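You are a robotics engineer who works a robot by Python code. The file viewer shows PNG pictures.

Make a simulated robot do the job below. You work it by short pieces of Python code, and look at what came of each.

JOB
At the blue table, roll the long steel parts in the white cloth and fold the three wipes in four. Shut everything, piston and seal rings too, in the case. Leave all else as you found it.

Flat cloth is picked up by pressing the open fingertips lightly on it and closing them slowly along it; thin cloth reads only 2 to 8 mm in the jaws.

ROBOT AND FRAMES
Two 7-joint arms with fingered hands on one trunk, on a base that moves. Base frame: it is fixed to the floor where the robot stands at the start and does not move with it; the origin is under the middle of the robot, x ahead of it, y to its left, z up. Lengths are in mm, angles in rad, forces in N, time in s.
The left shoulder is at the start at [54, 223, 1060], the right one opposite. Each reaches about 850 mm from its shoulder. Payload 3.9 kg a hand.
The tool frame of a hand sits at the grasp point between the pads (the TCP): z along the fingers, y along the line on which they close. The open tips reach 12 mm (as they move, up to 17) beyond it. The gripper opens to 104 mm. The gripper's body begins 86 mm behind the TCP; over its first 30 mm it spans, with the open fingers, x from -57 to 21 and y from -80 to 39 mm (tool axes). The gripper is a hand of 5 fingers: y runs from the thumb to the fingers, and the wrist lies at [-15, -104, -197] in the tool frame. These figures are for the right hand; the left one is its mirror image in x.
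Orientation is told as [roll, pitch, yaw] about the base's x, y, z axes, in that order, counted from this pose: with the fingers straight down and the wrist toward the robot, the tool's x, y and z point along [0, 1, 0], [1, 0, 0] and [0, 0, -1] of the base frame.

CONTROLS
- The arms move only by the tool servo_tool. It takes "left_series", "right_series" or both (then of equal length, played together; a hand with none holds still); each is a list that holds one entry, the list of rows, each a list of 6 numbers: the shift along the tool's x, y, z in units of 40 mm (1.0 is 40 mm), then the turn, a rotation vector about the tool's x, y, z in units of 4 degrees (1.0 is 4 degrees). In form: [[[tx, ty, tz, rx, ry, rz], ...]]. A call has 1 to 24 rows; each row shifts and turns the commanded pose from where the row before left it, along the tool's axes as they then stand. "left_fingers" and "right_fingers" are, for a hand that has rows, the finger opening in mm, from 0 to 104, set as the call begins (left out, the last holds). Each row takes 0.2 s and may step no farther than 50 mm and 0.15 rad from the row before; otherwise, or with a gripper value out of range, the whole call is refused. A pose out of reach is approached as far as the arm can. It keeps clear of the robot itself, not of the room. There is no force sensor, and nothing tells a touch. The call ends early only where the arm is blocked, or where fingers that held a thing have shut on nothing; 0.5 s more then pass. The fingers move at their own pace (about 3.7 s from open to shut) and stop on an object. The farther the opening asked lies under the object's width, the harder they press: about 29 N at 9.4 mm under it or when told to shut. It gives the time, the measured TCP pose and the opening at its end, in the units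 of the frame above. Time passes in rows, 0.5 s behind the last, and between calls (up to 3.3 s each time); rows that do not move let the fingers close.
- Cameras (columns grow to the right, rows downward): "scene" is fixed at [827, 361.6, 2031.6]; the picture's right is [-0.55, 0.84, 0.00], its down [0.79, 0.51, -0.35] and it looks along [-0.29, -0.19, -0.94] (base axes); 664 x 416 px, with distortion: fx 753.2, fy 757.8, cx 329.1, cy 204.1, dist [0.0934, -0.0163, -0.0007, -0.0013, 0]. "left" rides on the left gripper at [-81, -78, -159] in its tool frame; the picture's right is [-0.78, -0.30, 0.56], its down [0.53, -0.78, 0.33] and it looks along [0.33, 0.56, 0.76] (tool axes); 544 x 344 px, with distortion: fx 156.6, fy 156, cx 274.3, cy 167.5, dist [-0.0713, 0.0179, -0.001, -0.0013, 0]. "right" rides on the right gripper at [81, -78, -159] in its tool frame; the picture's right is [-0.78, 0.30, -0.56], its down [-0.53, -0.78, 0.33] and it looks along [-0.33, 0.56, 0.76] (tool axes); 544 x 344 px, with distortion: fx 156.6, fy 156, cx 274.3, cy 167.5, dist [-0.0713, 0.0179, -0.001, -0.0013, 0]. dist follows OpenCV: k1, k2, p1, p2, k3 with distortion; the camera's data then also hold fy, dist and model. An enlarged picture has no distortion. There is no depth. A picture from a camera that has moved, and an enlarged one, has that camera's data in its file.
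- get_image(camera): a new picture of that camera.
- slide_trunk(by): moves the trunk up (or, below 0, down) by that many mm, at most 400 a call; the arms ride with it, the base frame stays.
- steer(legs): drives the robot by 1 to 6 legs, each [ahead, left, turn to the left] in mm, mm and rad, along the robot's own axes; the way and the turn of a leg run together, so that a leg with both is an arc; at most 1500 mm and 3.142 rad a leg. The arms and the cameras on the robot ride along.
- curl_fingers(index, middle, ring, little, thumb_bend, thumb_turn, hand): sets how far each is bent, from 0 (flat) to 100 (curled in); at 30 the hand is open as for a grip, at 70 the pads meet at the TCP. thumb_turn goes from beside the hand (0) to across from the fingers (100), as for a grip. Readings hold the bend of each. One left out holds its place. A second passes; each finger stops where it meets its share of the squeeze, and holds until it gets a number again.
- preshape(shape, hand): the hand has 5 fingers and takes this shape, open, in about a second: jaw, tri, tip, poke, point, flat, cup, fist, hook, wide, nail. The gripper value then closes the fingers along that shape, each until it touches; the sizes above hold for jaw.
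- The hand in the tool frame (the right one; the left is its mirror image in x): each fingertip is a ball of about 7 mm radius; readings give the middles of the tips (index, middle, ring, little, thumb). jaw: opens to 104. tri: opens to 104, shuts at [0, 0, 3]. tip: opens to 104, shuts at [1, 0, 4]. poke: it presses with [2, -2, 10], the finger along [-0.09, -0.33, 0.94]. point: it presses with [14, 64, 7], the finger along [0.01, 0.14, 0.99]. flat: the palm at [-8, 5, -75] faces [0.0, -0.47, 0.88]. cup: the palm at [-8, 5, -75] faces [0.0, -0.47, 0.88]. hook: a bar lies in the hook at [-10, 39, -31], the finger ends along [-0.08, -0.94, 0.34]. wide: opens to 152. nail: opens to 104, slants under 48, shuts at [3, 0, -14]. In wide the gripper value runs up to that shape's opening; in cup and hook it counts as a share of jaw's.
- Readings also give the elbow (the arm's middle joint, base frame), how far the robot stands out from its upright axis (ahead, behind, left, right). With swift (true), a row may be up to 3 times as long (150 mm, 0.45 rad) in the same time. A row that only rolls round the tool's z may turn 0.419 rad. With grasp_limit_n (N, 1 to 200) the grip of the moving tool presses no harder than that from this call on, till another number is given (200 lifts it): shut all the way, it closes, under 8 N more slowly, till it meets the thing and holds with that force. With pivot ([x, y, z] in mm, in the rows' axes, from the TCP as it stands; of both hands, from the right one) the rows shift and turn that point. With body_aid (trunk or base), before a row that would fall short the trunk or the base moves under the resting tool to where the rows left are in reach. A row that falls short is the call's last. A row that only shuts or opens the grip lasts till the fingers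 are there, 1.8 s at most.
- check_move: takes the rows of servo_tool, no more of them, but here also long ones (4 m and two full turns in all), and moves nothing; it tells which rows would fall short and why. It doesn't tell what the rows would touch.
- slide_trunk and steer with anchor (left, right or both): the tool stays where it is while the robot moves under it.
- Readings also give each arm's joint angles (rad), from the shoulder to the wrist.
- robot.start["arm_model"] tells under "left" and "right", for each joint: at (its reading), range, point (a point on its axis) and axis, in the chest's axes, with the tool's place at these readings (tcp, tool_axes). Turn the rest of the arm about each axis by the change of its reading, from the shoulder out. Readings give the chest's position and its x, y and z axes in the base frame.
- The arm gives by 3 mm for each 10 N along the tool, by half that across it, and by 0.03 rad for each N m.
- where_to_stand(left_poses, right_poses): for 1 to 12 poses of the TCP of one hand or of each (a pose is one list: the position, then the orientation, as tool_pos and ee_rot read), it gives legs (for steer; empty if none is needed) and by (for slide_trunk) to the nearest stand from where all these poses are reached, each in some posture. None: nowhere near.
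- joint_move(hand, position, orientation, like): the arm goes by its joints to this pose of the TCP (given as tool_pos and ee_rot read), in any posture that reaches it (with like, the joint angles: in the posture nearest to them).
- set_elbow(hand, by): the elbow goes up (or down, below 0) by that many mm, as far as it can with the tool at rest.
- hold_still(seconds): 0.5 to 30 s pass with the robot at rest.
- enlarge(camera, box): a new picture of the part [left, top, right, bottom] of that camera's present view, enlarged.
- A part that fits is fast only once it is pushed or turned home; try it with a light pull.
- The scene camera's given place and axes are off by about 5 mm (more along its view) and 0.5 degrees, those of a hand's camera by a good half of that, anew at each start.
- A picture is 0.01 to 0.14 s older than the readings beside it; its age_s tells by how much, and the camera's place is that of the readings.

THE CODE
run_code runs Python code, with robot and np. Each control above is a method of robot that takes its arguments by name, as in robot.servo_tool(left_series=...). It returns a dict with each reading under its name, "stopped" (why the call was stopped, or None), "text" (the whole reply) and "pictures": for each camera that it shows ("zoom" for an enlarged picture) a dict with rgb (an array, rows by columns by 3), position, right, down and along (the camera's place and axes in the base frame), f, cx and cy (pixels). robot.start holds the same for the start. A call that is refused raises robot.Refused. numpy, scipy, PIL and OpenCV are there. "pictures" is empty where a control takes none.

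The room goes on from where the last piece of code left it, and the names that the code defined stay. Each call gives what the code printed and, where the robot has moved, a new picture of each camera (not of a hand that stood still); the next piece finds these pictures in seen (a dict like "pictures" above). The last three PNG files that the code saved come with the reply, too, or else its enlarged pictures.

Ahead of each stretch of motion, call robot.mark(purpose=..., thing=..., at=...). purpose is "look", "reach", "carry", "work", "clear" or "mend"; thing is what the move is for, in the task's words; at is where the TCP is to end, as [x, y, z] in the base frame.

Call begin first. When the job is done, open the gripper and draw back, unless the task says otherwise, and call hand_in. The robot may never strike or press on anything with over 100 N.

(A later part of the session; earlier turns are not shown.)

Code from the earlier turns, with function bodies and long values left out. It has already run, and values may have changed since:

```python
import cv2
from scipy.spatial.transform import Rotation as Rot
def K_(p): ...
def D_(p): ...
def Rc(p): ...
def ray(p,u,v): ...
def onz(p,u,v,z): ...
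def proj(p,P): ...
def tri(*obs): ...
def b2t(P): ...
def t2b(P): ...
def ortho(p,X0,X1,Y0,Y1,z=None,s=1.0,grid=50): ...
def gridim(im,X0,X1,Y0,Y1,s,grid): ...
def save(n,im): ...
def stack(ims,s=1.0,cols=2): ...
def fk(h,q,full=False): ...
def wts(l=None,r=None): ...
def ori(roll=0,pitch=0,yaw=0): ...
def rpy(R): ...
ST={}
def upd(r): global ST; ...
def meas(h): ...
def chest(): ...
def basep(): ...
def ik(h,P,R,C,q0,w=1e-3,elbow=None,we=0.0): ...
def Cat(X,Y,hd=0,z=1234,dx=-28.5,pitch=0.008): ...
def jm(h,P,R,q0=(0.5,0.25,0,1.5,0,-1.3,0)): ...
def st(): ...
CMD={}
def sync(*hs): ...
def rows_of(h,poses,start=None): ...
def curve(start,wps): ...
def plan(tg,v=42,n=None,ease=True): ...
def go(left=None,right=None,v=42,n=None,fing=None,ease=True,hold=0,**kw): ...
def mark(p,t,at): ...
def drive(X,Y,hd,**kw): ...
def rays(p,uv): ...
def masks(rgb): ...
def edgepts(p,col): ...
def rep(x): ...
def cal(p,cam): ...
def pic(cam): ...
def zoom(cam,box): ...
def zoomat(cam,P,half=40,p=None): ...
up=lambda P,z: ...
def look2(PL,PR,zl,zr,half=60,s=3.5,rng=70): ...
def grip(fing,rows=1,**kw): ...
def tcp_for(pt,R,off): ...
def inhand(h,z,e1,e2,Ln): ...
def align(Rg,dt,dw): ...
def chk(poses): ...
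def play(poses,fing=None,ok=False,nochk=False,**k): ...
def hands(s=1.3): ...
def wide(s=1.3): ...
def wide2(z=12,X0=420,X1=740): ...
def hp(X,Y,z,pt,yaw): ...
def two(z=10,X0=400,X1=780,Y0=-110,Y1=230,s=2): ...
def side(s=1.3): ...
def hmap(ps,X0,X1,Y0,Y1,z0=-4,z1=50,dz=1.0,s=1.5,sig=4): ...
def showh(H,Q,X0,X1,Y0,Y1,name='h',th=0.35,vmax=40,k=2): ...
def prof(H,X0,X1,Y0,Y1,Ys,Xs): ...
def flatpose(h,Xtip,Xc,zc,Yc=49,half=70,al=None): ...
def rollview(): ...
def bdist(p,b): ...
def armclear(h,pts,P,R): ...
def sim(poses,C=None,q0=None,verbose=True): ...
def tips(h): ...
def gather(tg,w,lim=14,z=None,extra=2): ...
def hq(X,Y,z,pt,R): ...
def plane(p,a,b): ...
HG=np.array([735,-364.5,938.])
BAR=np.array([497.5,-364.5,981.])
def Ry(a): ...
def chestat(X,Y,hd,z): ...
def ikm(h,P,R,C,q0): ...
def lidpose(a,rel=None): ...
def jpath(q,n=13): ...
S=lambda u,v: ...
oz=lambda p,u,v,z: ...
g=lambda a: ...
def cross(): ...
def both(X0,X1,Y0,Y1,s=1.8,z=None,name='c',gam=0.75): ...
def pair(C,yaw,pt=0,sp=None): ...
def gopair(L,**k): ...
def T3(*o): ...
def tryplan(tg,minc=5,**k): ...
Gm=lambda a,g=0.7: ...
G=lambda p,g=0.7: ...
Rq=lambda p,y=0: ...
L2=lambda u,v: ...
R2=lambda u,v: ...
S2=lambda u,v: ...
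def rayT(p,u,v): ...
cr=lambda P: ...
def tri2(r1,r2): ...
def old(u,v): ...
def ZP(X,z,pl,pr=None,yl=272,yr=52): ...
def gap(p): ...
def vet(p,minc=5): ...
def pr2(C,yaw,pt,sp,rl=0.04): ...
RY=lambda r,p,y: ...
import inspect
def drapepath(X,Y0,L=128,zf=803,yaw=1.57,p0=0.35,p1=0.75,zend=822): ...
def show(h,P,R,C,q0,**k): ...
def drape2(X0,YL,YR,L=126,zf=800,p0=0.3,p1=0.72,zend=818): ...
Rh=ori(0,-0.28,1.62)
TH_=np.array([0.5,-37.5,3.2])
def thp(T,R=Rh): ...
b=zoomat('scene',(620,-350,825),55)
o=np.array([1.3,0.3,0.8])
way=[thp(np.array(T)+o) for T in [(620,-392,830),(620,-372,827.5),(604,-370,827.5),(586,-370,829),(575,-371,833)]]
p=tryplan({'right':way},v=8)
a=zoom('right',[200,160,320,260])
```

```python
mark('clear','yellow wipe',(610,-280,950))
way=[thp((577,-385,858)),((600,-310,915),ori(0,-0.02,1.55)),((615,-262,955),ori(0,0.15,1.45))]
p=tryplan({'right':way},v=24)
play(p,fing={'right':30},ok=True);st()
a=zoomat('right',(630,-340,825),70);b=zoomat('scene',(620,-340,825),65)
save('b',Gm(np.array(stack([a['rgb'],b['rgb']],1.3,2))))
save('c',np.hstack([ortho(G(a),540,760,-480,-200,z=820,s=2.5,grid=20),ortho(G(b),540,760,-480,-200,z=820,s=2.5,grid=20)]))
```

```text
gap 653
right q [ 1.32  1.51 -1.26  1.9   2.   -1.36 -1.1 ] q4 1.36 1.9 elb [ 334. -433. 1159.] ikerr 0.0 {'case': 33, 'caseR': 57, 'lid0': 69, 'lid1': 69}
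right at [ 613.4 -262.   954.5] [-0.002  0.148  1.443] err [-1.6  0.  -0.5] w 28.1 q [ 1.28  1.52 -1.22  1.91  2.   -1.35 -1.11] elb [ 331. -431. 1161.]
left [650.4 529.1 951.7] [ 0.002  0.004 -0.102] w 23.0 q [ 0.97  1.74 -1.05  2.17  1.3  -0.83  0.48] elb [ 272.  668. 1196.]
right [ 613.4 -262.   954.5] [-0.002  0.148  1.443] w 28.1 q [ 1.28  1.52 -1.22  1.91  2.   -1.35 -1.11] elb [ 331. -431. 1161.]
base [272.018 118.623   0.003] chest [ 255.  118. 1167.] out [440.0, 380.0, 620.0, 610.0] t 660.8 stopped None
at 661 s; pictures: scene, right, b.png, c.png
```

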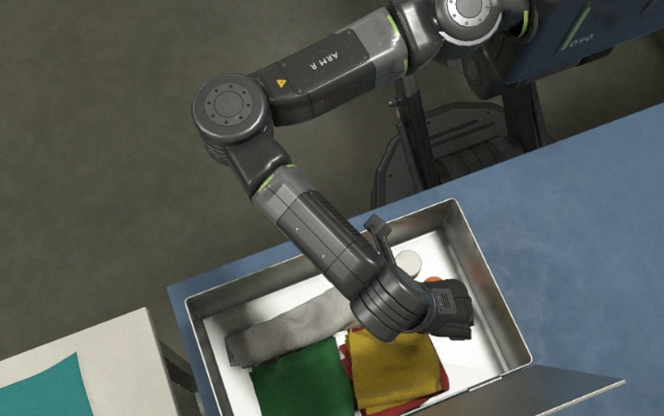

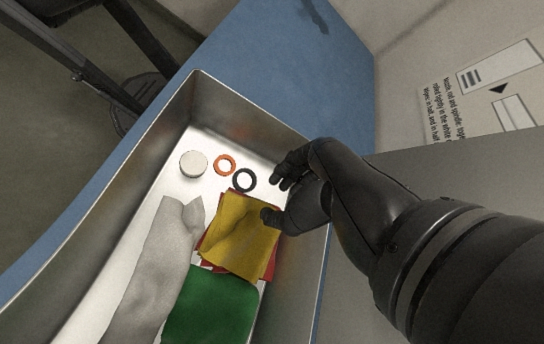

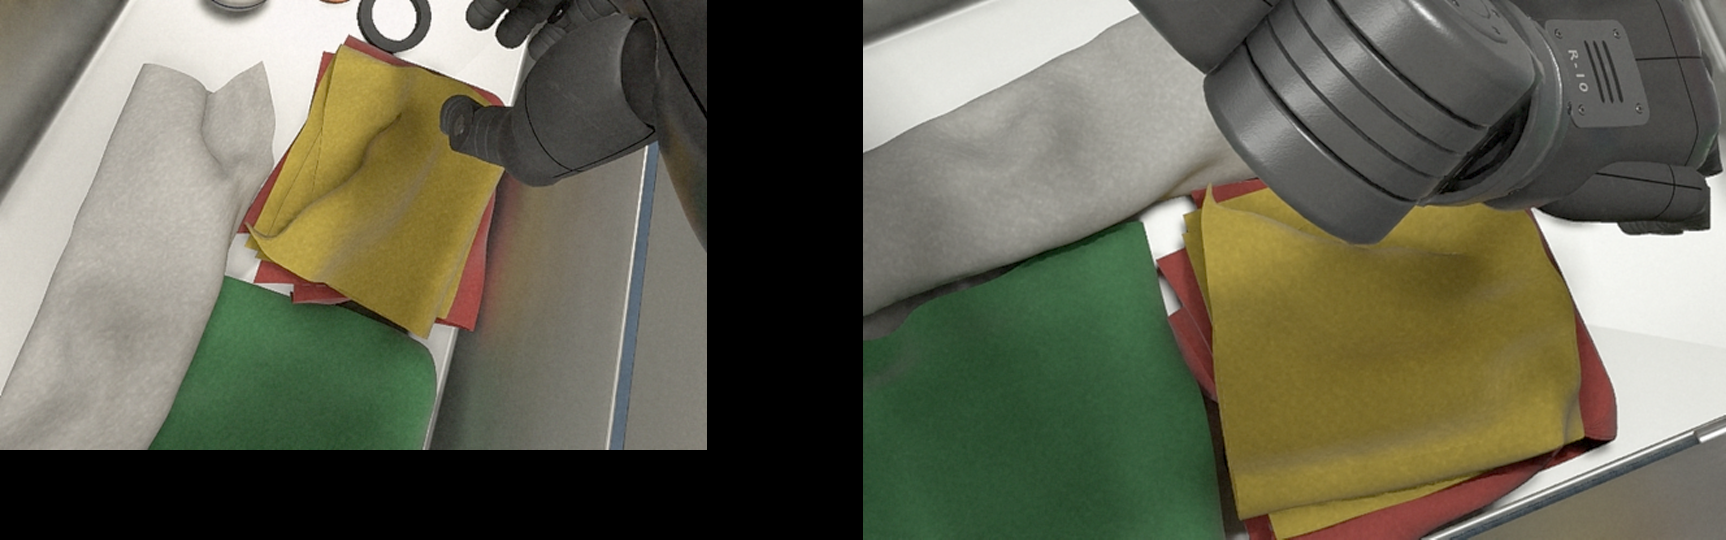

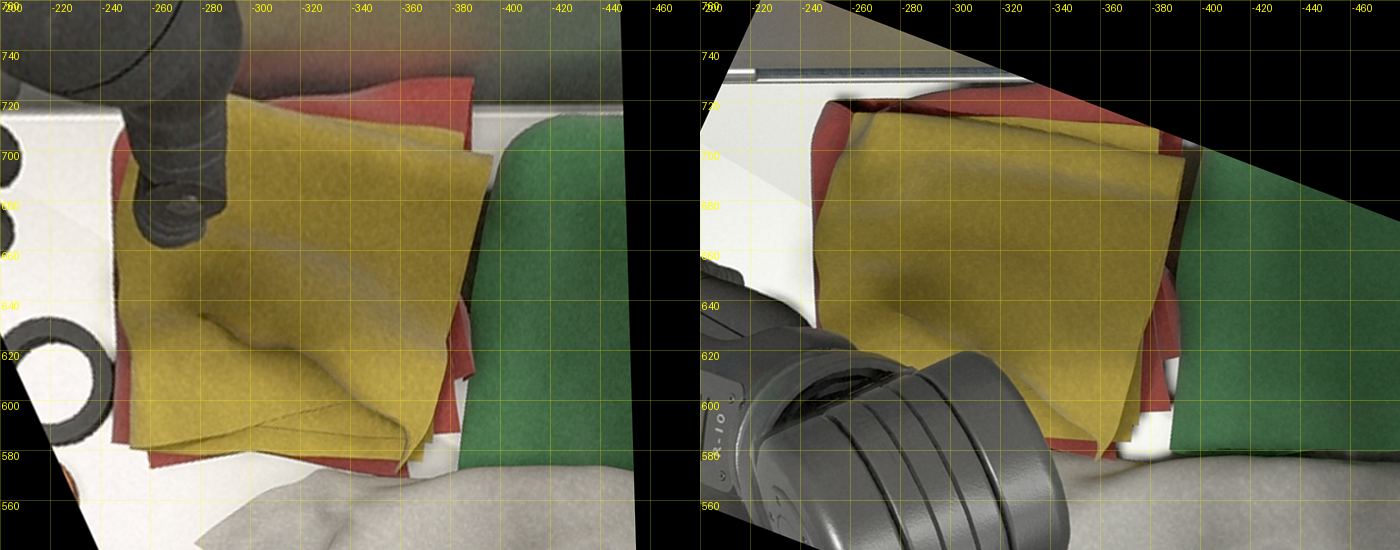

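```python
pl=pic('left');pr=pic('right');ps=pic('scene')
save('c',np.hstack([ortho(G(pl),380,1120,-200,900,s=0.8,grid=100),ortho(G(pr),380,1120,-200,900,s=0.8,grid=100)]))
angs=np.radians([100,90,75,60,45,30,15,0])
for a_ in angs: P,R=lidpose(a_);print(round(np.degrees(a_)),P.round(),np.round(rpy(R),2))
app=[((620,-262,1060),ori(0,0.2,1.1)),((660,-290,1200),ori(0,0.3,0.55)),((750,-330,1270),ori(0,0.45,0.15)),((822,-352,1250),ori(0,0.55,0.0)),((830,-359,1185),ori(0,0.67,0)),lidpose(np.radians(100))]
path=plan({'right':app+[lidpose(a_) for a_ in angs[1:]]},v=42)['right']
def trial(C,path,verbose=False):
    q=np.array(ST['right_joint angles'],float);em=0;ds=[];qs=[];wc={}
    for P,R in path:
        q,e,pts=ik('right',P,R,C,q,w=2e-3);em=max(em,e);ds.append(np.linalg.norm(pts[5]-pts[1]));qs.append(q)
        cl=armclear('right',pts,np.array(P,float),R)
        if verbose: print(np.round(P),q.round(2),round(e,1),pts[3].round(),round(ds[-1]),{k:v for k,v in cl.items() if v<30})
    qs=np.array(qs);print('err',round(em,1),'d',round(min(ds)),round(max(ds)),'qmin',qs.min(0).round(2),'qmax',qs.max(0).round(2))
for bx,by,hd,z in[(272,119,0,1167),(272,119,0,1254),(272,119,0,1300),(281,87,0.269,1254),(272,60,0,1254)]:
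    print(bx,by,hd,z);trial(chestat(bx,by,hd,z),path)
```

```text
100 [ 814. -358. 1159.] [0.  0.7 0. ]
90 [ 774. -358. 1170.] [0.   0.57 0.  ]
75 [ 712. -358. 1173.] [0.   0.52 0.  ]
60 [ 651. -358. 1159.] [0.   0.46 0.  ]
45 [ 595. -358. 1130.] [0.   0.45 0.  ]
30 [ 548. -358. 1088.] [0.   0.45 0.  ]
15 [ 514. -358. 1035.] [0.   0.45 0.  ]
0 [ 495. -358.  975.] [0.   0.45 0.  ]
272 119 0 1167
err 35.6 d 329 631 qmin [ 1.34  0.45 -1.76  0.03  1.47 -2.01 -0.99] qmax [ 2.28  1.98 -0.98  2.17  1.99 -1.4   0.29]
272 119 0 1254
err 133.4 d 339 631 qmin [ 1.16  0.47 -2.57  0.03  1.22 -2.01 -1.1 ] qmax [ 2.35  2.03 -1.07  2.14  2.54 -1.18  0.27]
272 119 0 1300
err 192.3 d 385 631 qmin [ 1.06  0.48 -1.37  0.03  0.91 -2.   -1.15] qmax [ 1.87  1.52 -0.33  1.96  1.89 -1.07  0.01]
281 87 0.269 1254
err 0.0 d 285 590 qmin [ 1.19  1.09 -1.89  0.85  1.23 -2.01 -1.08] qmax [ 2.3   2.54 -0.57  2.34  1.97 -0.97  0.35]
272 60 0 1254
err 130.1 d 295 631 qmin [ 1.17  0.38 -2.57  0.03  1.24 -2.01 -0.89] qmax [ 2.49  2.01 -1.11  2.3   2.53 -1.13  0.47]
at 661 s; pictures: c.png
```

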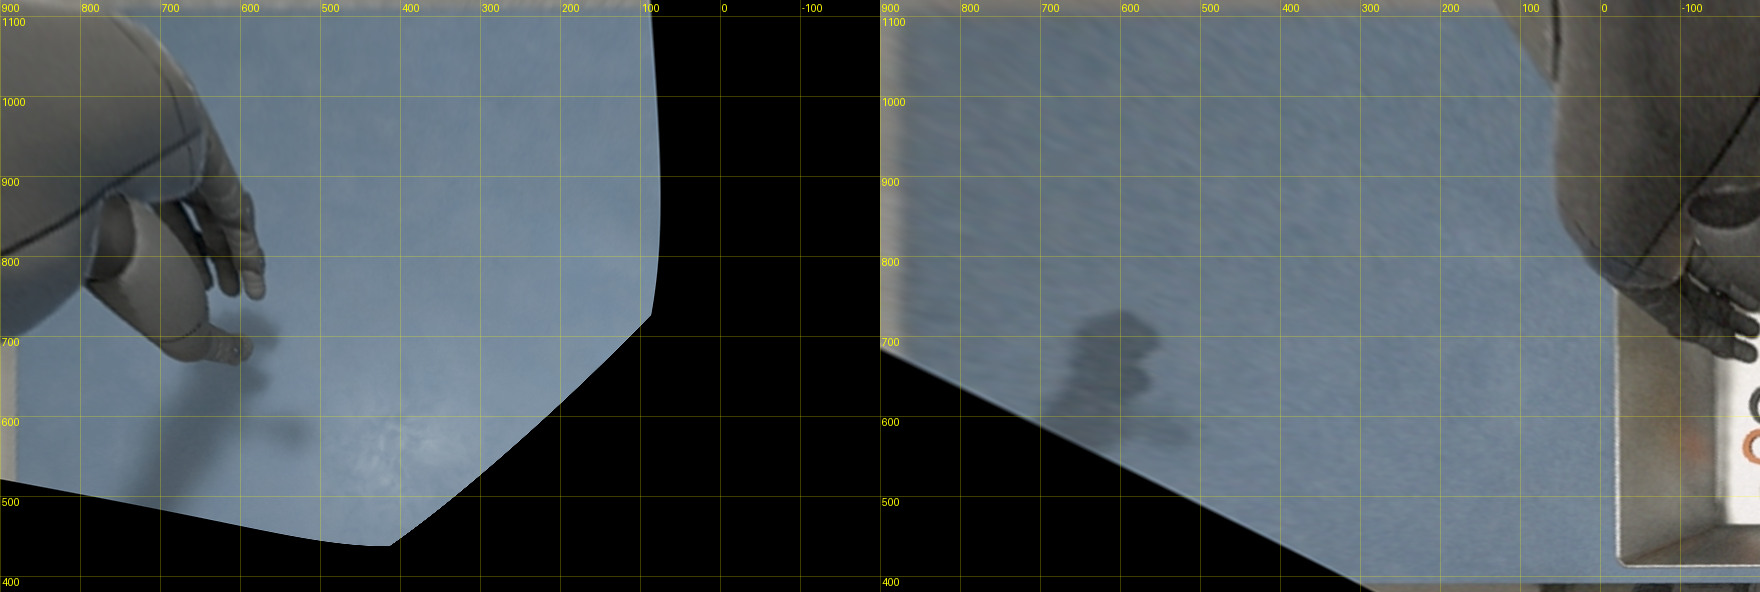

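```python
CL=chestat(281,87,0.269,1254)
print(np.round(meas('right')[0]),np.round(basep(),3))
# hand pose after riding along with trunk and base
def ride(P,R,b0,b1,dz):
    Rz=Rot.from_euler('z',b1[2]-b0[2]).as_matrix()
    return Rz@(np.array(P,float)-[b0[0],b0[1],0])+[b1[0],b1[1],dz],Rz@R
b0=basep();b1=np.array([281,87,0.269])
for h in('left','right'):
    P,R=ride(*CMD[h],b0,b1,87);print(h,P.round(),np.round(rpy(R),2))
start=ride(*CMD['right'],b0,b1,87)
old=dict(CMD);CMD['right']=start
app=[((700,-215,1140),ori(0,0.1,1.2)),((735,-260,1245),ori(0,0.15,0.7)),((790,-320,1255),ori(0,0.3,0.3)),((828,-352,1228),ori(0,0.55,0.03)),((830,-359,1185),ori(0,0.67,0)),lidpose(np.radians(100))]
path=plan({'right':app+[lidpose(a_) for a_ in angs[1:]]},v=42)['right']
CMD.update(old)
trial(CL,path,True)
```

```text
[ 613. -262.  954.] [272.018 118.623   0.003]
left [ 537.  583. 1037.] [0.   0.   0.17]
right [ 712. -190. 1042.] [0.   0.15 1.72]
[ 707. -193. 1057.] [ 1.28  1.53 -1.22  1.9   2.   -1.35 -1.03] 0.0 [ 473. -432. 1250.] 399 {'lid2': -5, 'lid3': 0}
[ 703. -198. 1080.] [ 1.31  1.58 -1.19  1.94  2.01 -1.35 -0.9 ] 0.0 [ 458. -438. 1256.] 390 {'lid2': 14, 'lid3': 5}
[ 701. -204. 1104.] [ 1.34  1.62 -1.15  1.96  2.01 -1.35 -0.78] 0.0 [ 445. -442. 1260.] 385 {'lid3': 9}
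[ 700. -212. 1129.] [ 1.38  1.65 -1.11  1.96  2.01 -1.37 -0.65] 0.0 [ 435. -444. 1263.] 384 {'lid3': 17}
[ 701. -220. 1156.] [ 1.42  1.66 -1.06  1.96  1.99 -1.42 -0.51] 0.0 [ 432. -445. 1265.] 386 {}
[ 708. -230. 1188.] [ 1.47  1.62 -0.99  1.91  1.95 -1.53 -0.36] 0.0 [ 442. -442. 1264.] 397 {}
[ 718. -241. 1220.] [ 1.53  1.56 -0.93  1.84  1.88 -1.64 -0.24] 0.0 [ 460. -437. 1264.] 414 {}
[ 730. -254. 1241.] [ 1.58  1.51 -0.9   1.77  1.8  -1.73 -0.14] 0.0 [ 476. -431. 1265.] 431 {}
[ 743. -269. 1248.] [ 1.6   1.46 -0.9   1.7   1.72 -1.79 -0.07] 0.0 [ 488. -426. 1267.] 446 {}
[ 760. -288. 1252.] [ 1.63  1.41 -0.91  1.6   1.63 -1.86 -0.02] 0.0 [ 504. -418. 1269.] 468 {}
[ 778. -308. 1254.] [ 1.66  1.35 -0.93  1.48  1.52 -1.92 -0.  ] 0.0 [ 520. -409. 1272.] 492 {}
[ 793. -323. 1255.] [ 1.7   1.29 -0.96  1.36  1.42 -1.97  0.02] 0.0 [ 537. -398. 1277.] 514 {}
[ 810. -335. 1250.] [ 1.75  1.21 -1.03  1.2   1.35 -2.01  0.01] 0.0 [ 557. -382. 1286.] 543 {}
[ 823. -346. 1238.] [ 1.82  1.15 -1.16  1.04  1.31 -2.01  0.01] 0.0 [ 571. -368. 1298.] 567 {}
[ 829. -355. 1218.] [ 1.83  1.1  -1.26  0.9   1.31 -2.01  0.  ] 0.0 [ 583. -357. 1301.] 585 {}
[ 827. -359. 1172.] [ 1.74  1.1  -1.28  0.87  1.34 -1.98  0.01] 0.0 [ 586. -356. 1285.] 588 {}
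[ 793. -358. 1165.] [ 1.69  1.27 -1.26  1.17  1.43 -1.95  0.14] 0.0 [ 544. -393. 1272.] 548 {}
[ 751. -358. 1172.] [ 1.69  1.45 -1.24  1.44  1.5  -1.92  0.24] 0.0 [ 495. -423. 1266.] 500 {'lid3': 20}
[ 709. -358. 1173.] [ 1.7   1.59 -1.23  1.64  1.55 -1.91  0.3 ] 0.0 [ 452. -440. 1261.] 460 {'lid3': 28}
[ 667. -358. 1165.] [ 1.71  1.74 -1.24  1.82  1.6  -1.86  0.34] 0.0 [ 404. -451. 1254.] 419 {}
[ 628. -358. 1150.] [ 1.73  1.88 -1.27  1.96  1.63 -1.82  0.35] 0.0 [ 358. -455. 1247.] 383 {}
[ 592. -358. 1129.] [ 1.74  2.02 -1.32  2.09  1.64 -1.77  0.33] 0.0 [ 315. -452. 1238.] 352 {}
[ 560. -358. 1102.] [ 1.75  2.15 -1.39  2.19  1.62 -1.7   0.3 ] 0.0 [ 273. -444. 1228.] 325 {}
[ 534. -358. 1069.] [ 1.76  2.27 -1.49  2.27  1.57 -1.62  0.26] 0.0 [ 237. -431. 1219.] 303 {}
[ 513. -358. 1033.] [ 1.76  2.37 -1.62  2.32  1.49 -1.53  0.21] 0.0 [ 208. -418. 1211.] 290 {}
[ 499. -358.  994.] [ 1.77  2.44 -1.76  2.34  1.38 -1.43  0.18] 0.0 [ 190. -407. 1204.] 285 {}
[ 495. -358.  975.] [ 1.78  2.46 -1.84  2.33  1.33 -1.38  0.16] 0.0 [ 185. -403. 1201.] 286 {}
err 0.0 d 285 588 qmin [ 1.28  1.1  -1.84  0.87  1.31 -2.01 -1.03] qmax [ 1.83  2.46 -0.9   2.34  2.01 -1.35  0.35]
at 661 s; pictures: none, as the robot has not moved
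```

```python
mark('reach','case lid',lidpose(np.radians(100))[0])
p=tryplan({'right':[((600,-275,1010),ori(0,0.15,1.2)),((570,-305,1075),ori(0,0.15,0.6))]},v=40)
play(p,fing={'right':28})
upd(robot.slide_trunk(by=87));sync();st()
drive(281,87,0.269)
save('a',Gm(pic('right')['rgb']))
```

```text
gap 656
right q [ 1.43  1.8  -1.    2.07  1.94 -1.41 -0.27] q4 1.92 2.07 elb [ 240. -430. 1186.] ikerr 0.0 {}
right at [ 567.7 -305.4 1074.2] [0.003 0.147 0.593] err [-2.3 -0.4 -0.8] w 26.7 q [ 1.48  1.81 -1.05  2.07  1.94 -1.42 -0.27] elb [ 238. -427. 1184.]
left [ 649.8  528.9 1038.3] [ 0.003  0.    -0.102] w 23.0 q [ 0.6   1.73 -0.75  2.13  1.3  -0.78  0.51] elb [ 274.  667. 1295.]
right [ 567.6 -304.9 1159.9] [0.003 0.147 0.594] w 26.7 q [ 1.03  1.85 -0.75  2.05  1.99 -1.29 -0.32] elb [ 226. -423. 1308.]
base [272.018 118.623   0.003] chest [ 243.  118. 1255.] out [440.0, 320.0, 620.0, 610.0] t 664.7 stopped None
left [ 537.1  582.7 1038.5] [0.002 0.    0.163] w 23.0 q [ 0.6   1.73 -0.75  2.13  1.3  -0.78  0.51] elb [ 138.  616. 1295.]
right [ 677.  -243.3 1160.9] [0.002 0.147 0.86 ] w 26.7 q [ 1.03  1.85 -0.75  2.05  1.99 -1.29 -0.32] elb [ 379. -448. 1308.]
base [282.98   83.219   0.267] chest [ 252.   80. 1255.] out [440.0, 320.0, 620.0, 610.0] t 666.2 stopped None
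at 666 s; pictures: scene, right, left, a.png
```

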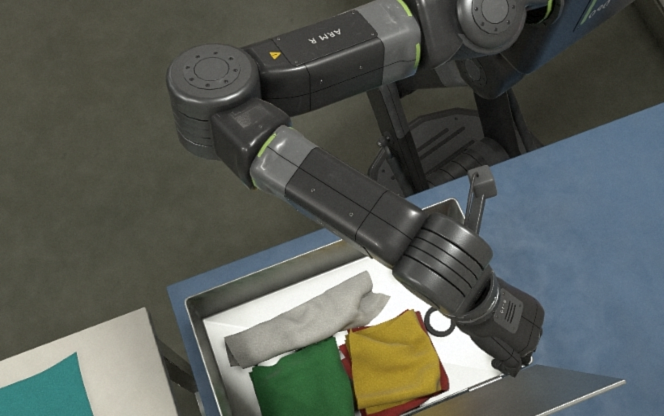

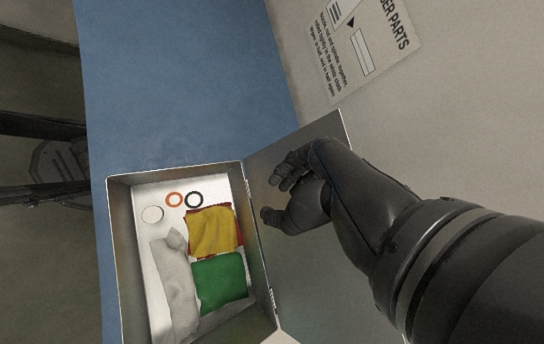

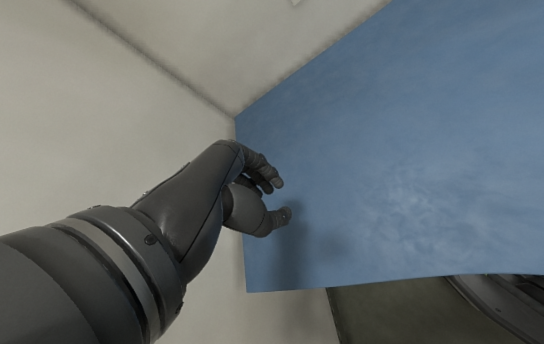

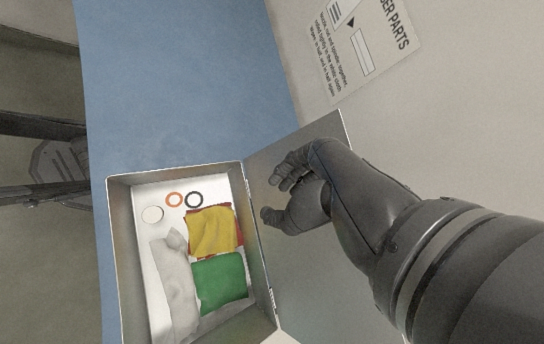

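```python
a=zoom('right',[100,160,300,344]);save('b',cv2.resize(Gm(a['rgb'],) ,None,fx=2,fy=2,interpolation=cv2.INTER_CUBIC))
save('c',ortho(G(a),450,750,-600,-130,z=812,s=2.4,grid=50))
app=[((712,-275,1225),ori(0,0.15,0.6)),((765,-310,1252),ori(0,0.22,0.35)),((812,-342,1246),ori(0,0.42,0.1)),((828,-355,1222),ori(0,0.56,0.02))]
p=plan({'right':app},v=32)
trial(chest(),p['right'],True)
try: chk(p);print('ok')
except Exception as e: print(e)
```

```text
[ 683. -250. 1179.] [ 1.03  1.82 -0.68  2.01  1.97 -1.36 -0.25] 0.0 [ 385. -450. 1304.] 373 {}
[ 695. -261. 1203.] [ 1.02  1.77 -0.58  1.94  1.92 -1.46 -0.16] 0.0 [ 400. -449. 1297.] 390 {}
[ 709. -272. 1222.] [ 1.02  1.69 -0.49  1.87  1.85 -1.57 -0.07] 0.0 [ 420. -446. 1286.] 408 {}
[ 725. -284. 1235.] [ 1.08  1.56 -0.43  1.78  1.72 -1.73 -0.  ] 0.0 [ 454. -438. 1266.] 429 {}
[ 745. -297. 1247.] [ 1.2   1.43 -0.45  1.67  1.58 -1.88  0.03] 0.0 [ 490. -424. 1252.] 453 {}
[ 763. -309. 1252.] [ 1.29  1.35 -0.48  1.57  1.46 -1.95  0.05] 0.0 [ 513. -411. 1249.] 473 {}
[ 778. -319. 1252.] [ 1.39  1.29 -0.57  1.47  1.37 -2.01  0.04] 0.0 [ 532. -400. 1253.] 495 {}
[ 792. -328. 1250.] [ 1.55  1.26 -0.77  1.36  1.34 -2.01  0.05] 0.0 [ 541. -393. 1266.] 516 {}
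[ 805. -337. 1248.] [ 1.67  1.22 -0.93  1.24  1.31 -2.01  0.06] 0.0 [ 550. -385. 1279.] 536 {}
[ 815. -345. 1244.] [ 1.77  1.18 -1.07  1.11  1.3  -2.01  0.05] 0.0 [ 561. -375. 1292.] 556 {}
[ 824. -352. 1230.] [ 1.8   1.12 -1.16  0.98  1.28 -2.01  0.02] 0.0 [ 573. -364. 1298.] 575 {}
[ 828. -355. 1222.] [ 1.79  1.1  -1.18  0.92  1.27 -2.01  0.01] 0.0 [ 579. -358. 1299.] 583 {}
err 0.0 d 373 583 qmin [ 1.02  1.1  -1.18  0.92  1.27 -2.01 -0.25] qmax [ 1.8   1.82 -0.43  2.01  1.97 -1.36  0.06]
ok
at 666 s; pictures: scene, b.png, c.png
```

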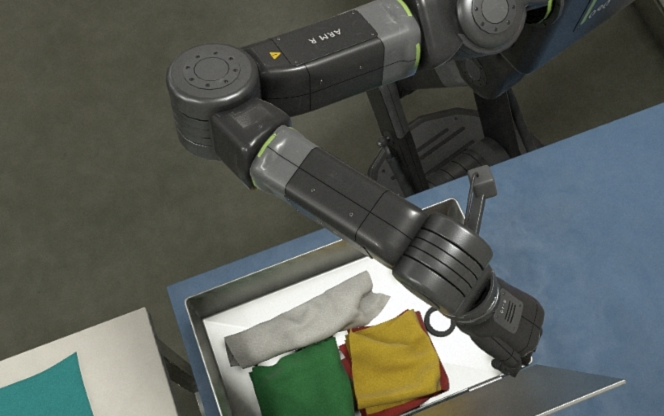

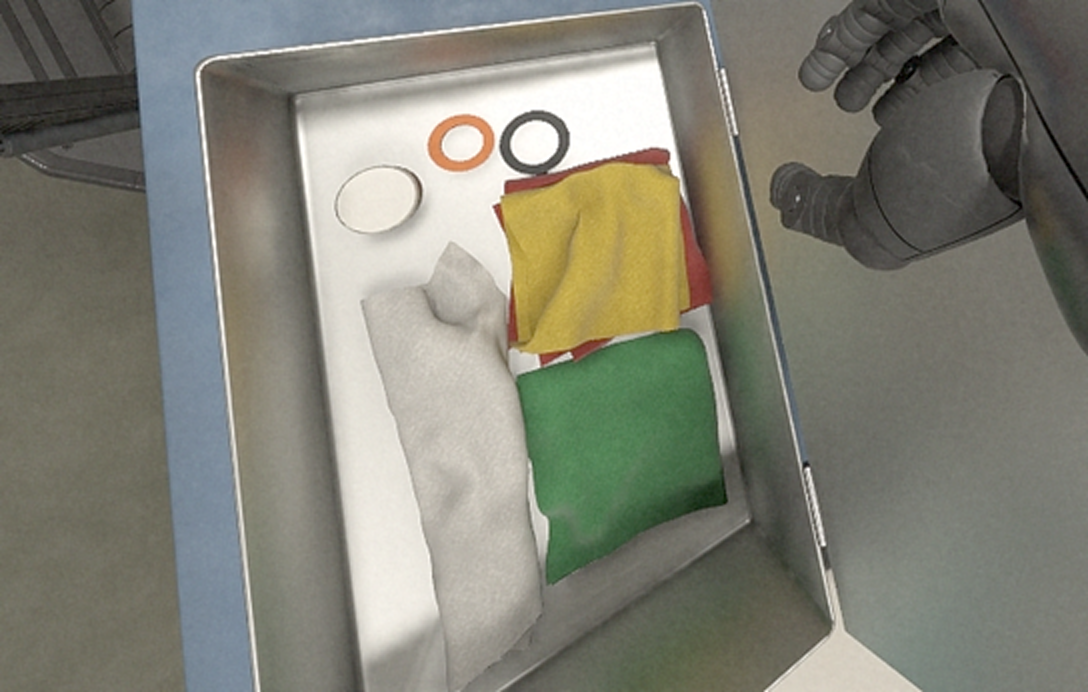

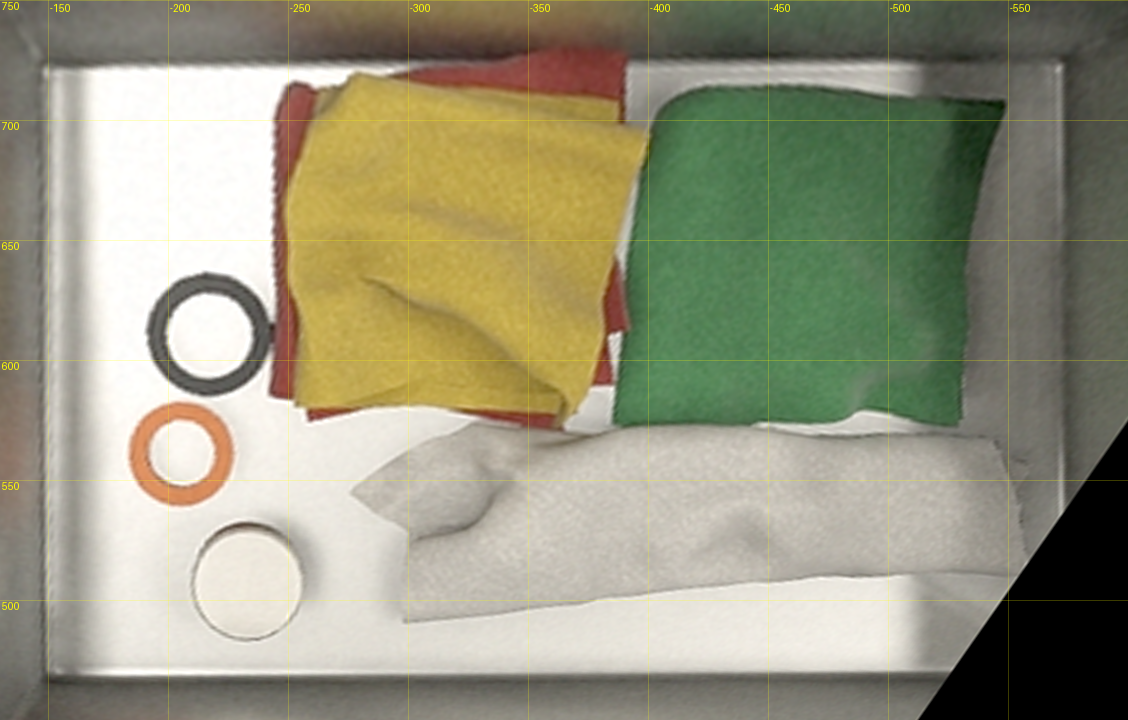

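```python
mark('reach','case lid',lidpose(np.radians(100))[0])
play(p,fing={'right':30},ok=True);st()
B100=HG+Ry(np.radians(100))@(BAR-HG);print(B100)
a=zoomat('right',B100,70)
im=Gm(a['rgb']).copy()
for dy in(-50,-25,0,25,50):
    u,v=proj(a,t2b(B100+[0,dy,0]))[0];cv2.circle(im,(int(u),int(v)),3,(255,0,0),-1)
E=HG+Ry(np.radians(100))@np.array([-272,0,2.])
for dy in(-100,-50,0,50,100):
    u,v=proj(a,t2b(E+[0,dy,0]))[0];cv2.circle(im,(int(u),int(v)),3,(0,255,0),-1)
save('b',cv2.resize(im,None,fx=2,fy=2,interpolation=cv2.INTER_CUBIC))
```

```text
right at [ 829.8 -355.8 1221. ] [-0.     0.56   0.022] err [ 1.8 -0.8 -1. ] w 28.6 q [ 1.8   1.1  -1.19  0.91  1.27 -2.    0.  ] elb [ 580. -357. 1300.]
left [ 538.9  581.7 1038.5] [0.004 0.002 0.163] w 23.0 q [ 0.62  1.72 -0.78  2.13  1.3  -0.79  0.5 ] elb [ 138.  616. 1294.]
right [ 829.8 -355.8 1221. ] [-0.     0.56   0.022] w 28.6 q [ 1.8   1.1  -1.19  0.91  1.27 -2.    0.  ] elb [ 580. -357. 1300.]
base [282.957  83.08    0.267] chest [ 254.   79. 1255.] out [490.0, 320.0, 620.0, 650.0] t 669.6 stopped None
[ 818.588 -364.5   1164.425]
at 670 s; pictures: scene, right, b.png
```

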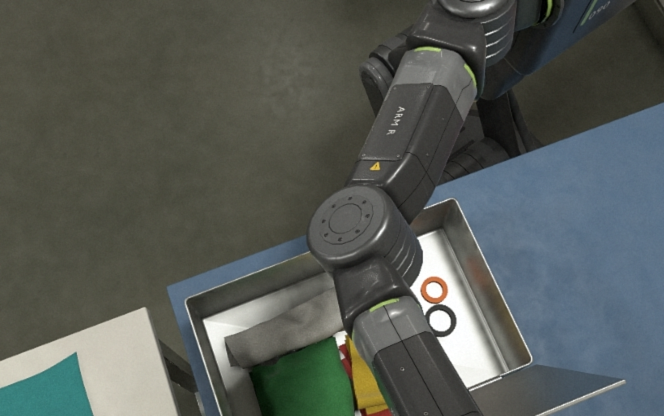

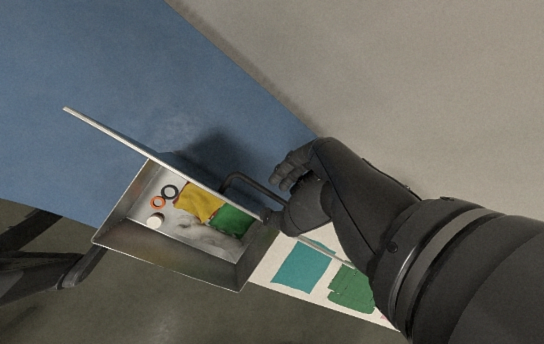

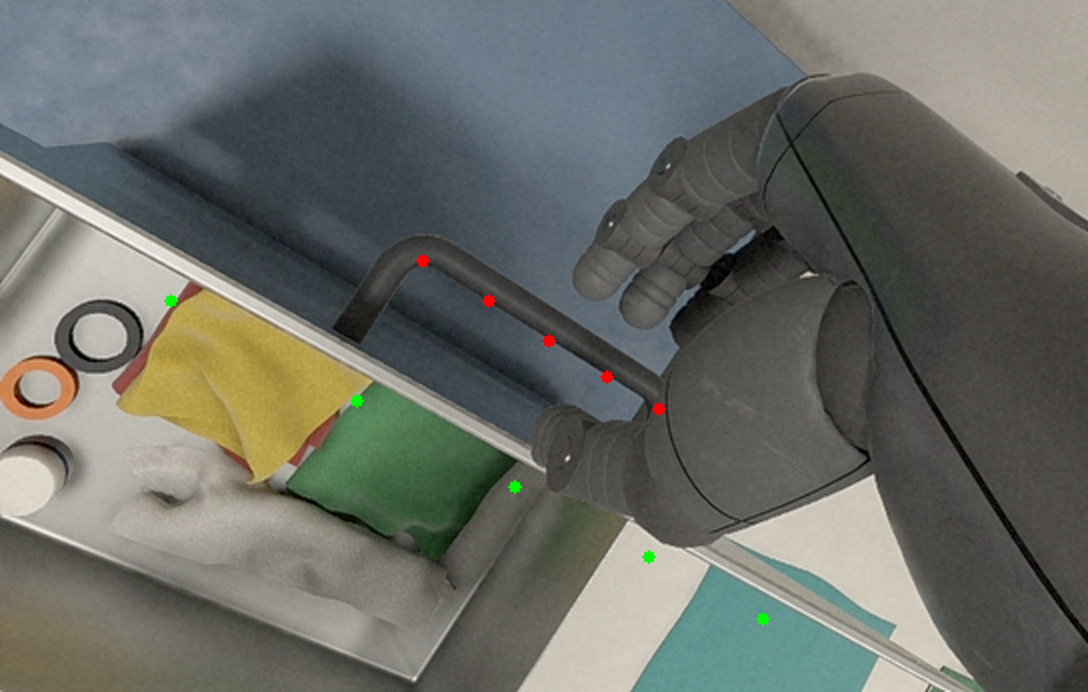

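```python
a0=np.radians(101.2);Pg,Rg=lidpose(a0);print(Pg)
p=plan({'right':[((831,-358.5,1185),ori(0,0.68,0)),(Pg,Rg)]},v=14)
chk(p);play(p,ok=True);st()
grip({'right':0},rows=2,grasp_limit_n=22,ok=True);st();print(tips('right'))
a=zoomat('right',meas('right')[0],60);save('b',cv2.resize(Gm(a['rgb']),None,fx=2,fy=2,interpolation=cv2.INTER_CUBIC))
```

```text
[ 819.06  -358.5   1157.708]
right at [ 820.4 -358.8 1157.3] [ 0.002  0.716 -0.001] err [ 1.4 -0.3 -0.4] w 28.6 q [ 1.65  1.1  -1.2   0.88  1.31 -1.99  0.  ] elb [ 586. -355. 1276.]
left [ 539.   581.6 1038.6] [0.004 0.002 0.163] w 23.0 q [ 0.62  1.72 -0.78  2.13  1.3  -0.79  0.5 ] elb [ 138.  616. 1294.]
right [ 820.4 -358.8 1157.3] [ 0.002  0.716 -0.001] w 28.6 q [ 1.65  1.1  -1.2   0.88  1.31 -1.99  0.  ] elb [ 586. -355. 1276.]
base [282.957  83.08    0.267] chest [ 254.   79. 1255.] out [490.0, 320.0, 620.0, 650.0] t 671.2 stopped None
right at [ 818.9 -358.8 1156.9] [0.004 0.716 0.008] err [-0.1 -0.3 -0.8] w 0.0 q [ 1.65  1.1  -1.2   0.88  1.31 -1.99  0.  ] elb [ 584. -356. 1275.]
left [ 538.5  581.7 1038.7] [0.004 0.    0.163] w 23.0 q [ 0.62  1.72 -0.78  2.13  1.3  -0.79  0.5 ] elb [ 138.  616. 1294.]
right [ 818.9 -358.8 1156.9] [0.004 0.716 0.008] w 0.0 q [ 1.65  1.1  -1.2   0.88  1.31 -1.99  0.  ] elb [ 584. -356. 1275.]
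base [282.957  83.08    0.267] chest [ 254.   79. 1255.] out [490.0, 320.0, 620.0, 650.0] t 672.9 stopped None
[[ 818.6 -354.6 1151.7]
 [ 820.1 -368.9 1154.7]
 [ 821.5 -386.7 1154.2]
 [ 831.  -401.9 1162.5]
 [ 811.2 -359.5 1161. ]]
at 673 s; pictures: scene, right, b.png
```

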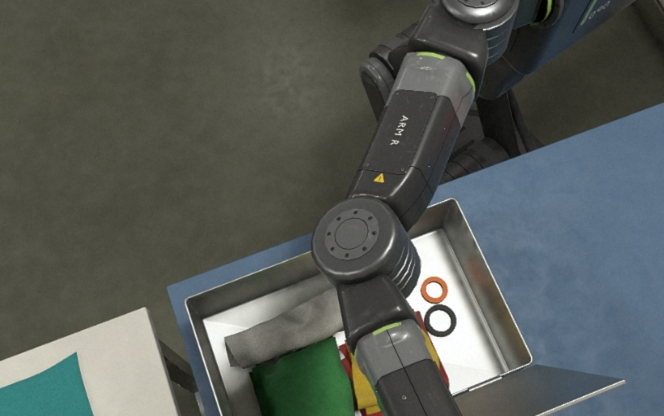

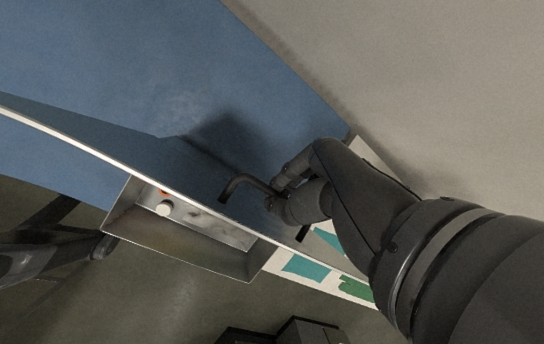

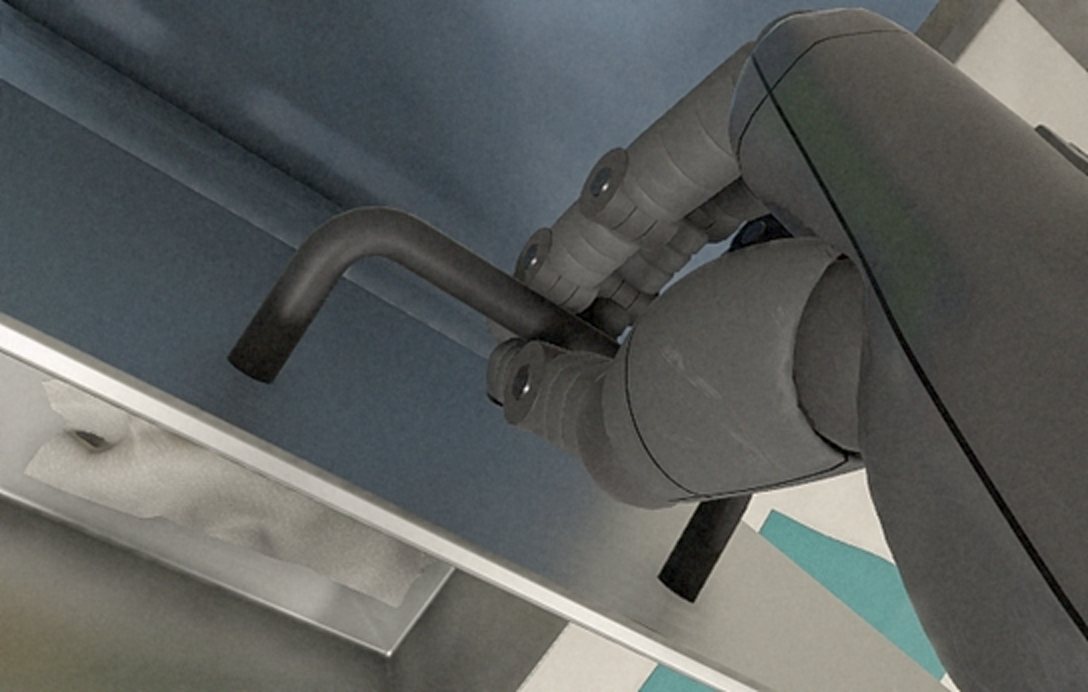

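```python
mark('work','case lid',lidpose(0)[0])
p=plan({'right':[lidpose(np.radians(x)) for x in (95,85,75,65,55,45,35,25,16)]},v=24)
trial(chest(),p['right']);chk(p)
play(p,ok=True);st()
a=zoomat('right',meas('right')[0],90);save('b',Gm(a['rgb']))
```

```text
err 0.0 d 291 567 qmin [ 1.59  1.18 -1.57  1.04  1.35 -1.98  0.08] qmax [ 1.66  2.35 -1.14  2.31  1.66 -1.46  0.35]
right at [ 517.  -359.5 1038.7] [0.003 0.45  0.008] err [ 1.3 -1.  -0.2] w 0.0 q [ 1.63  2.34 -1.56  2.3   1.53 -1.44  0.22] elb [ 211. -422. 1243.]
left [ 538.2  580.9 1039.2] [0.004 0.    0.163] w 23.0 q [ 0.62  1.72 -0.77  2.13  1.3  -0.79  0.5 ] elb [ 138.  616. 1293.]
right [ 517.  -359.5 1038.7] [0.003 0.45  0.008] w 0.0 q [ 1.63  2.34 -1.56  2.3   1.53 -1.44  0.22] elb [ 211. -422. 1243.]
base [283.038  83.138   0.267] chest [ 253.   78. 1255.] out [440.0, 320.0, 620.0, 570.0] t 676.6 stopped None
at 677 s; pictures: scene, right, b.png
```

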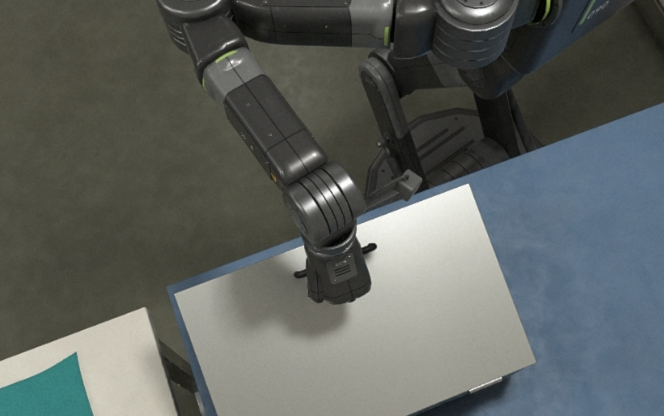

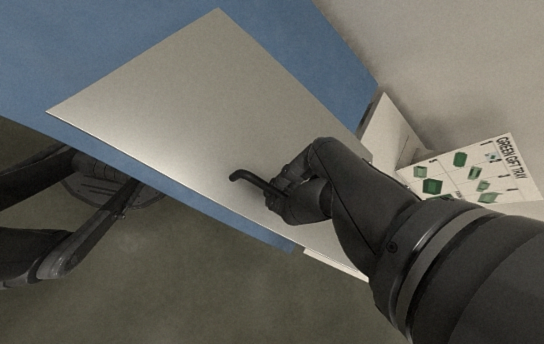

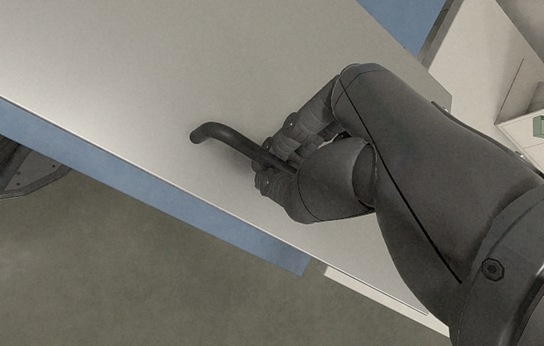

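```python
p=plan({'right':[lidpose(np.radians(x)) for x in (9,4,0.5,-0.5)]},v=9)
chk(p);play(p,ok=True);st()
mark('clear','case lid',(545,-350,1100))
grip({'right':32},rows=2,ok=True)
P,R=CMD['right'];P=np.array(P)
p=plan({'right':[(P-R[:,2]*45,R),((560,-350,1090),ori(0,0.35,0.1))]},v=25)
trial(chest(),p['right']);chk(p)
play(p,ok=True);st()
ps=pic('scene')
save('a',ortho(G(ps),420,780,-620,-100,z=942,s=2,grid=50))
a=zoomat('right',(520,-330,940),130);save('b',Gm(a['rgb']))
```

```text
right at [ 494.3 -359.2  972.9] [0.009 0.442 0.006] err [-0.  -0.7 -0.1] w 0.0 q [ 1.65  2.43 -1.82  2.32  1.36 -1.27  0.18] elb [ 186. -409. 1231.]
left [ 537.8  581.  1039.1] [0.004 0.    0.163] w 23.0 q [ 0.62  1.72 -0.77  2.13  1.3  -0.79  0.5 ] elb [ 139.  617. 1292.]
right [ 494.3 -359.2  972.9] [0.009 0.442 0.006] w 0.0 q [ 1.65  2.43 -1.82  2.32  1.36 -1.27  0.18] elb [ 186. -409. 1231.]
base [282.957  83.08    0.267] chest [ 252.   78. 1255.] out [440.0, 320.0, 620.0, 560.0] t 678.9 stopped None
right at [ 495.1 -358.1  972.7] [ 0.002  0.442 -0.003] err [ 0.7  0.4 -0.3] w 31.6 q [ 1.65  2.42 -1.83  2.32  1.35 -1.26  0.2 ] elb [ 188. -410. 1232.]
err 0.0 d 287 306 qmin [ 1.65  2.22 -1.77  2.26  1.38 -1.52  0.21] qmax [ 1.68  2.41 -1.4   2.33  1.62 -1.3   0.22]
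right at [ 560.9 -350.3 1089.8] [0.    0.347 0.1  ] err [ 0.9 -0.3 -0.2] w 31.6 q [ 1.68  2.22 -1.4   2.25  1.62 -1.51  0.2 ] elb [ 247. -437. 1240.]
left [ 537.9  581.7 1039. ] [0.004 0.    0.163] w 23.0 q [ 0.62  1.72 -0.77  2.13  1.3  -0.79  0.5 ] elb [ 139.  617. 1292.]
right [ 560.9 -350.3 1089.8] [0.    0.347 0.1  ] w 31.6 q [ 1.68  2.22 -1.4   2.25  1.62 -1.51  0.2 ] elb [ 247. -437. 1240.]
base [282.957  83.08    0.267] chest [ 252.   79. 1255.] out [440.0, 320.0, 620.0, 560.0] t 683.1 stopped None
at 683 s; pictures: scene, right, a.png, b.png
```

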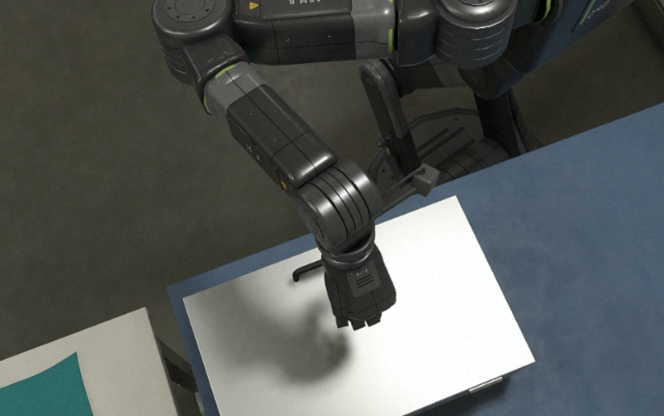

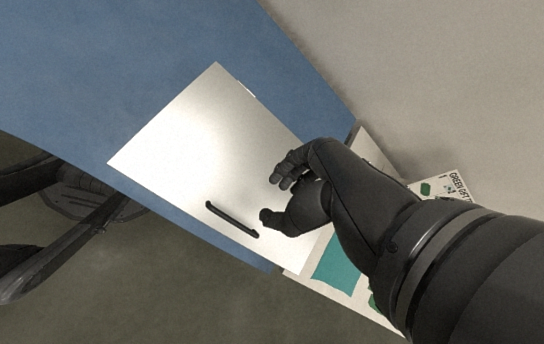

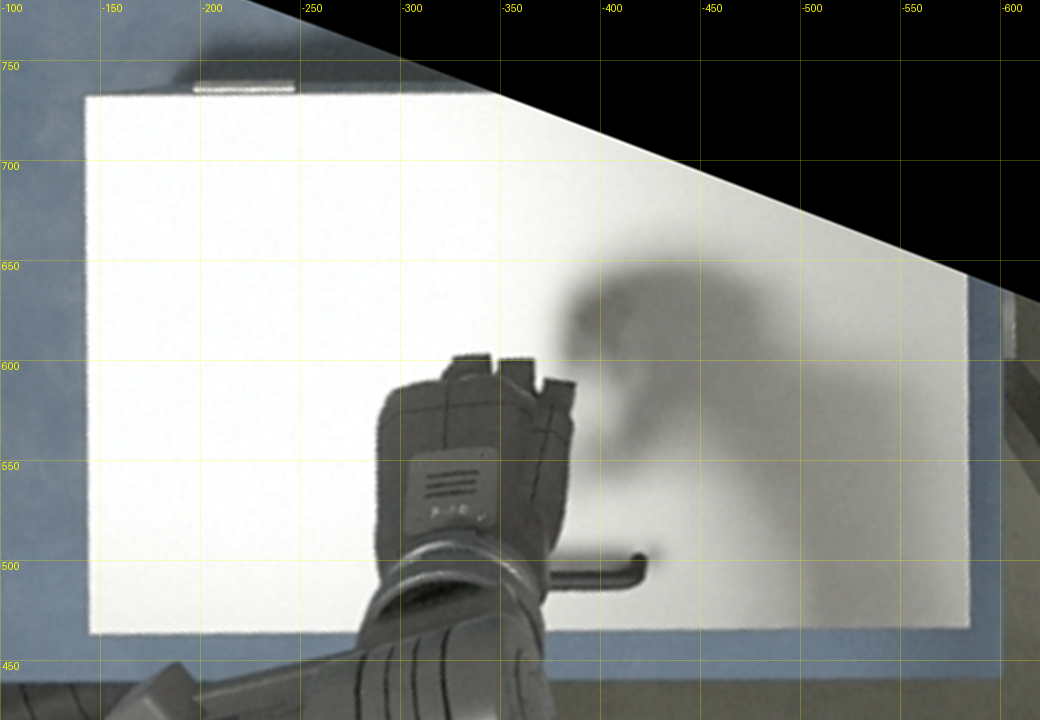

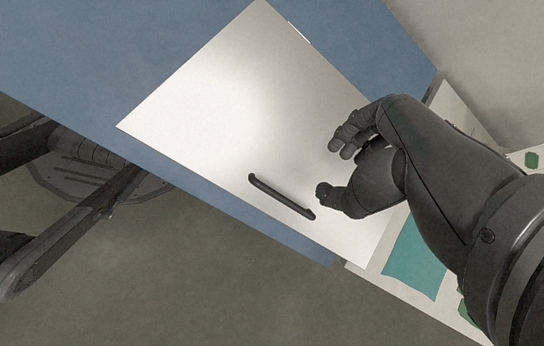

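```python
mark('clear','case lid',(575,-335,1150))
p=plan({'right':[((575,-335,1150),ori(0,0.25,0.25))],'left':[(np.array(CMD['left'][0])+[0,0,20],CMD['left'][1])]},v=14)
trial(chest(),p['right']);chk(p)
play(p,fing={'right':70,'left':70},ok=True);st()
s0=robot.start['pictures']['scene']['rgb'];s1=pic('scene')['rgb']
save('a',np.hstack([s0,s1]))
p0=dict(pic('scene'),rgb=s0)
save('c',np.hstack([ortho(p0,420,780,-620,-100,z=942,s=1.4,grid=50),ortho(pic('scene'),420,780,-620,-100,z=942,s=1.4,grid=50)]))
save('b',Gm(pic('left')['rgb']))
```

```text
err 0.0 d 306 315 qmin [ 1.68  2.15 -1.38  2.23  1.64 -1.61  0.12] qmax [ 1.73  2.22 -1.22  2.26  1.76 -1.53  0.19]
right at [ 575.7 -335.3 1149.4] [0.    0.25  0.249] err [ 0.7 -0.3 -0.6] w 71.3 q [ 1.73  2.15 -1.23  2.22  1.75 -1.61  0.11] elb [ 269. -443. 1237.]
left at [ 538.4  582.5 1057.3] [0.004 0.    0.163] err [ 1.3 -0.3 -1.2] w 72.6 q [ 0.64  1.73 -0.73  2.13  1.35 -0.84  0.47] elb [ 137.  616. 1296.]
left [ 538.4  582.5 1057.3] [0.004 0.    0.163] w 72.6 q [ 0.64  1.73 -0.73  2.13  1.35 -0.84  0.47] elb [ 137.  616. 1296.]
right [ 575.7 -335.3 1149.4] [0.    0.25  0.249] w 71.3 q [ 1.73  2.15 -1.23  2.22  1.75 -1.61  0.11] elb [ 269. -443. 1237.]
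base [282.957  83.08    0.267] chest [ 252.   78. 1256.] out [450.0, 320.0, 620.0, 570.0] t 685.5 stopped None
at 686 s; pictures: scene, right, left, a.png, c.png, b.png
```

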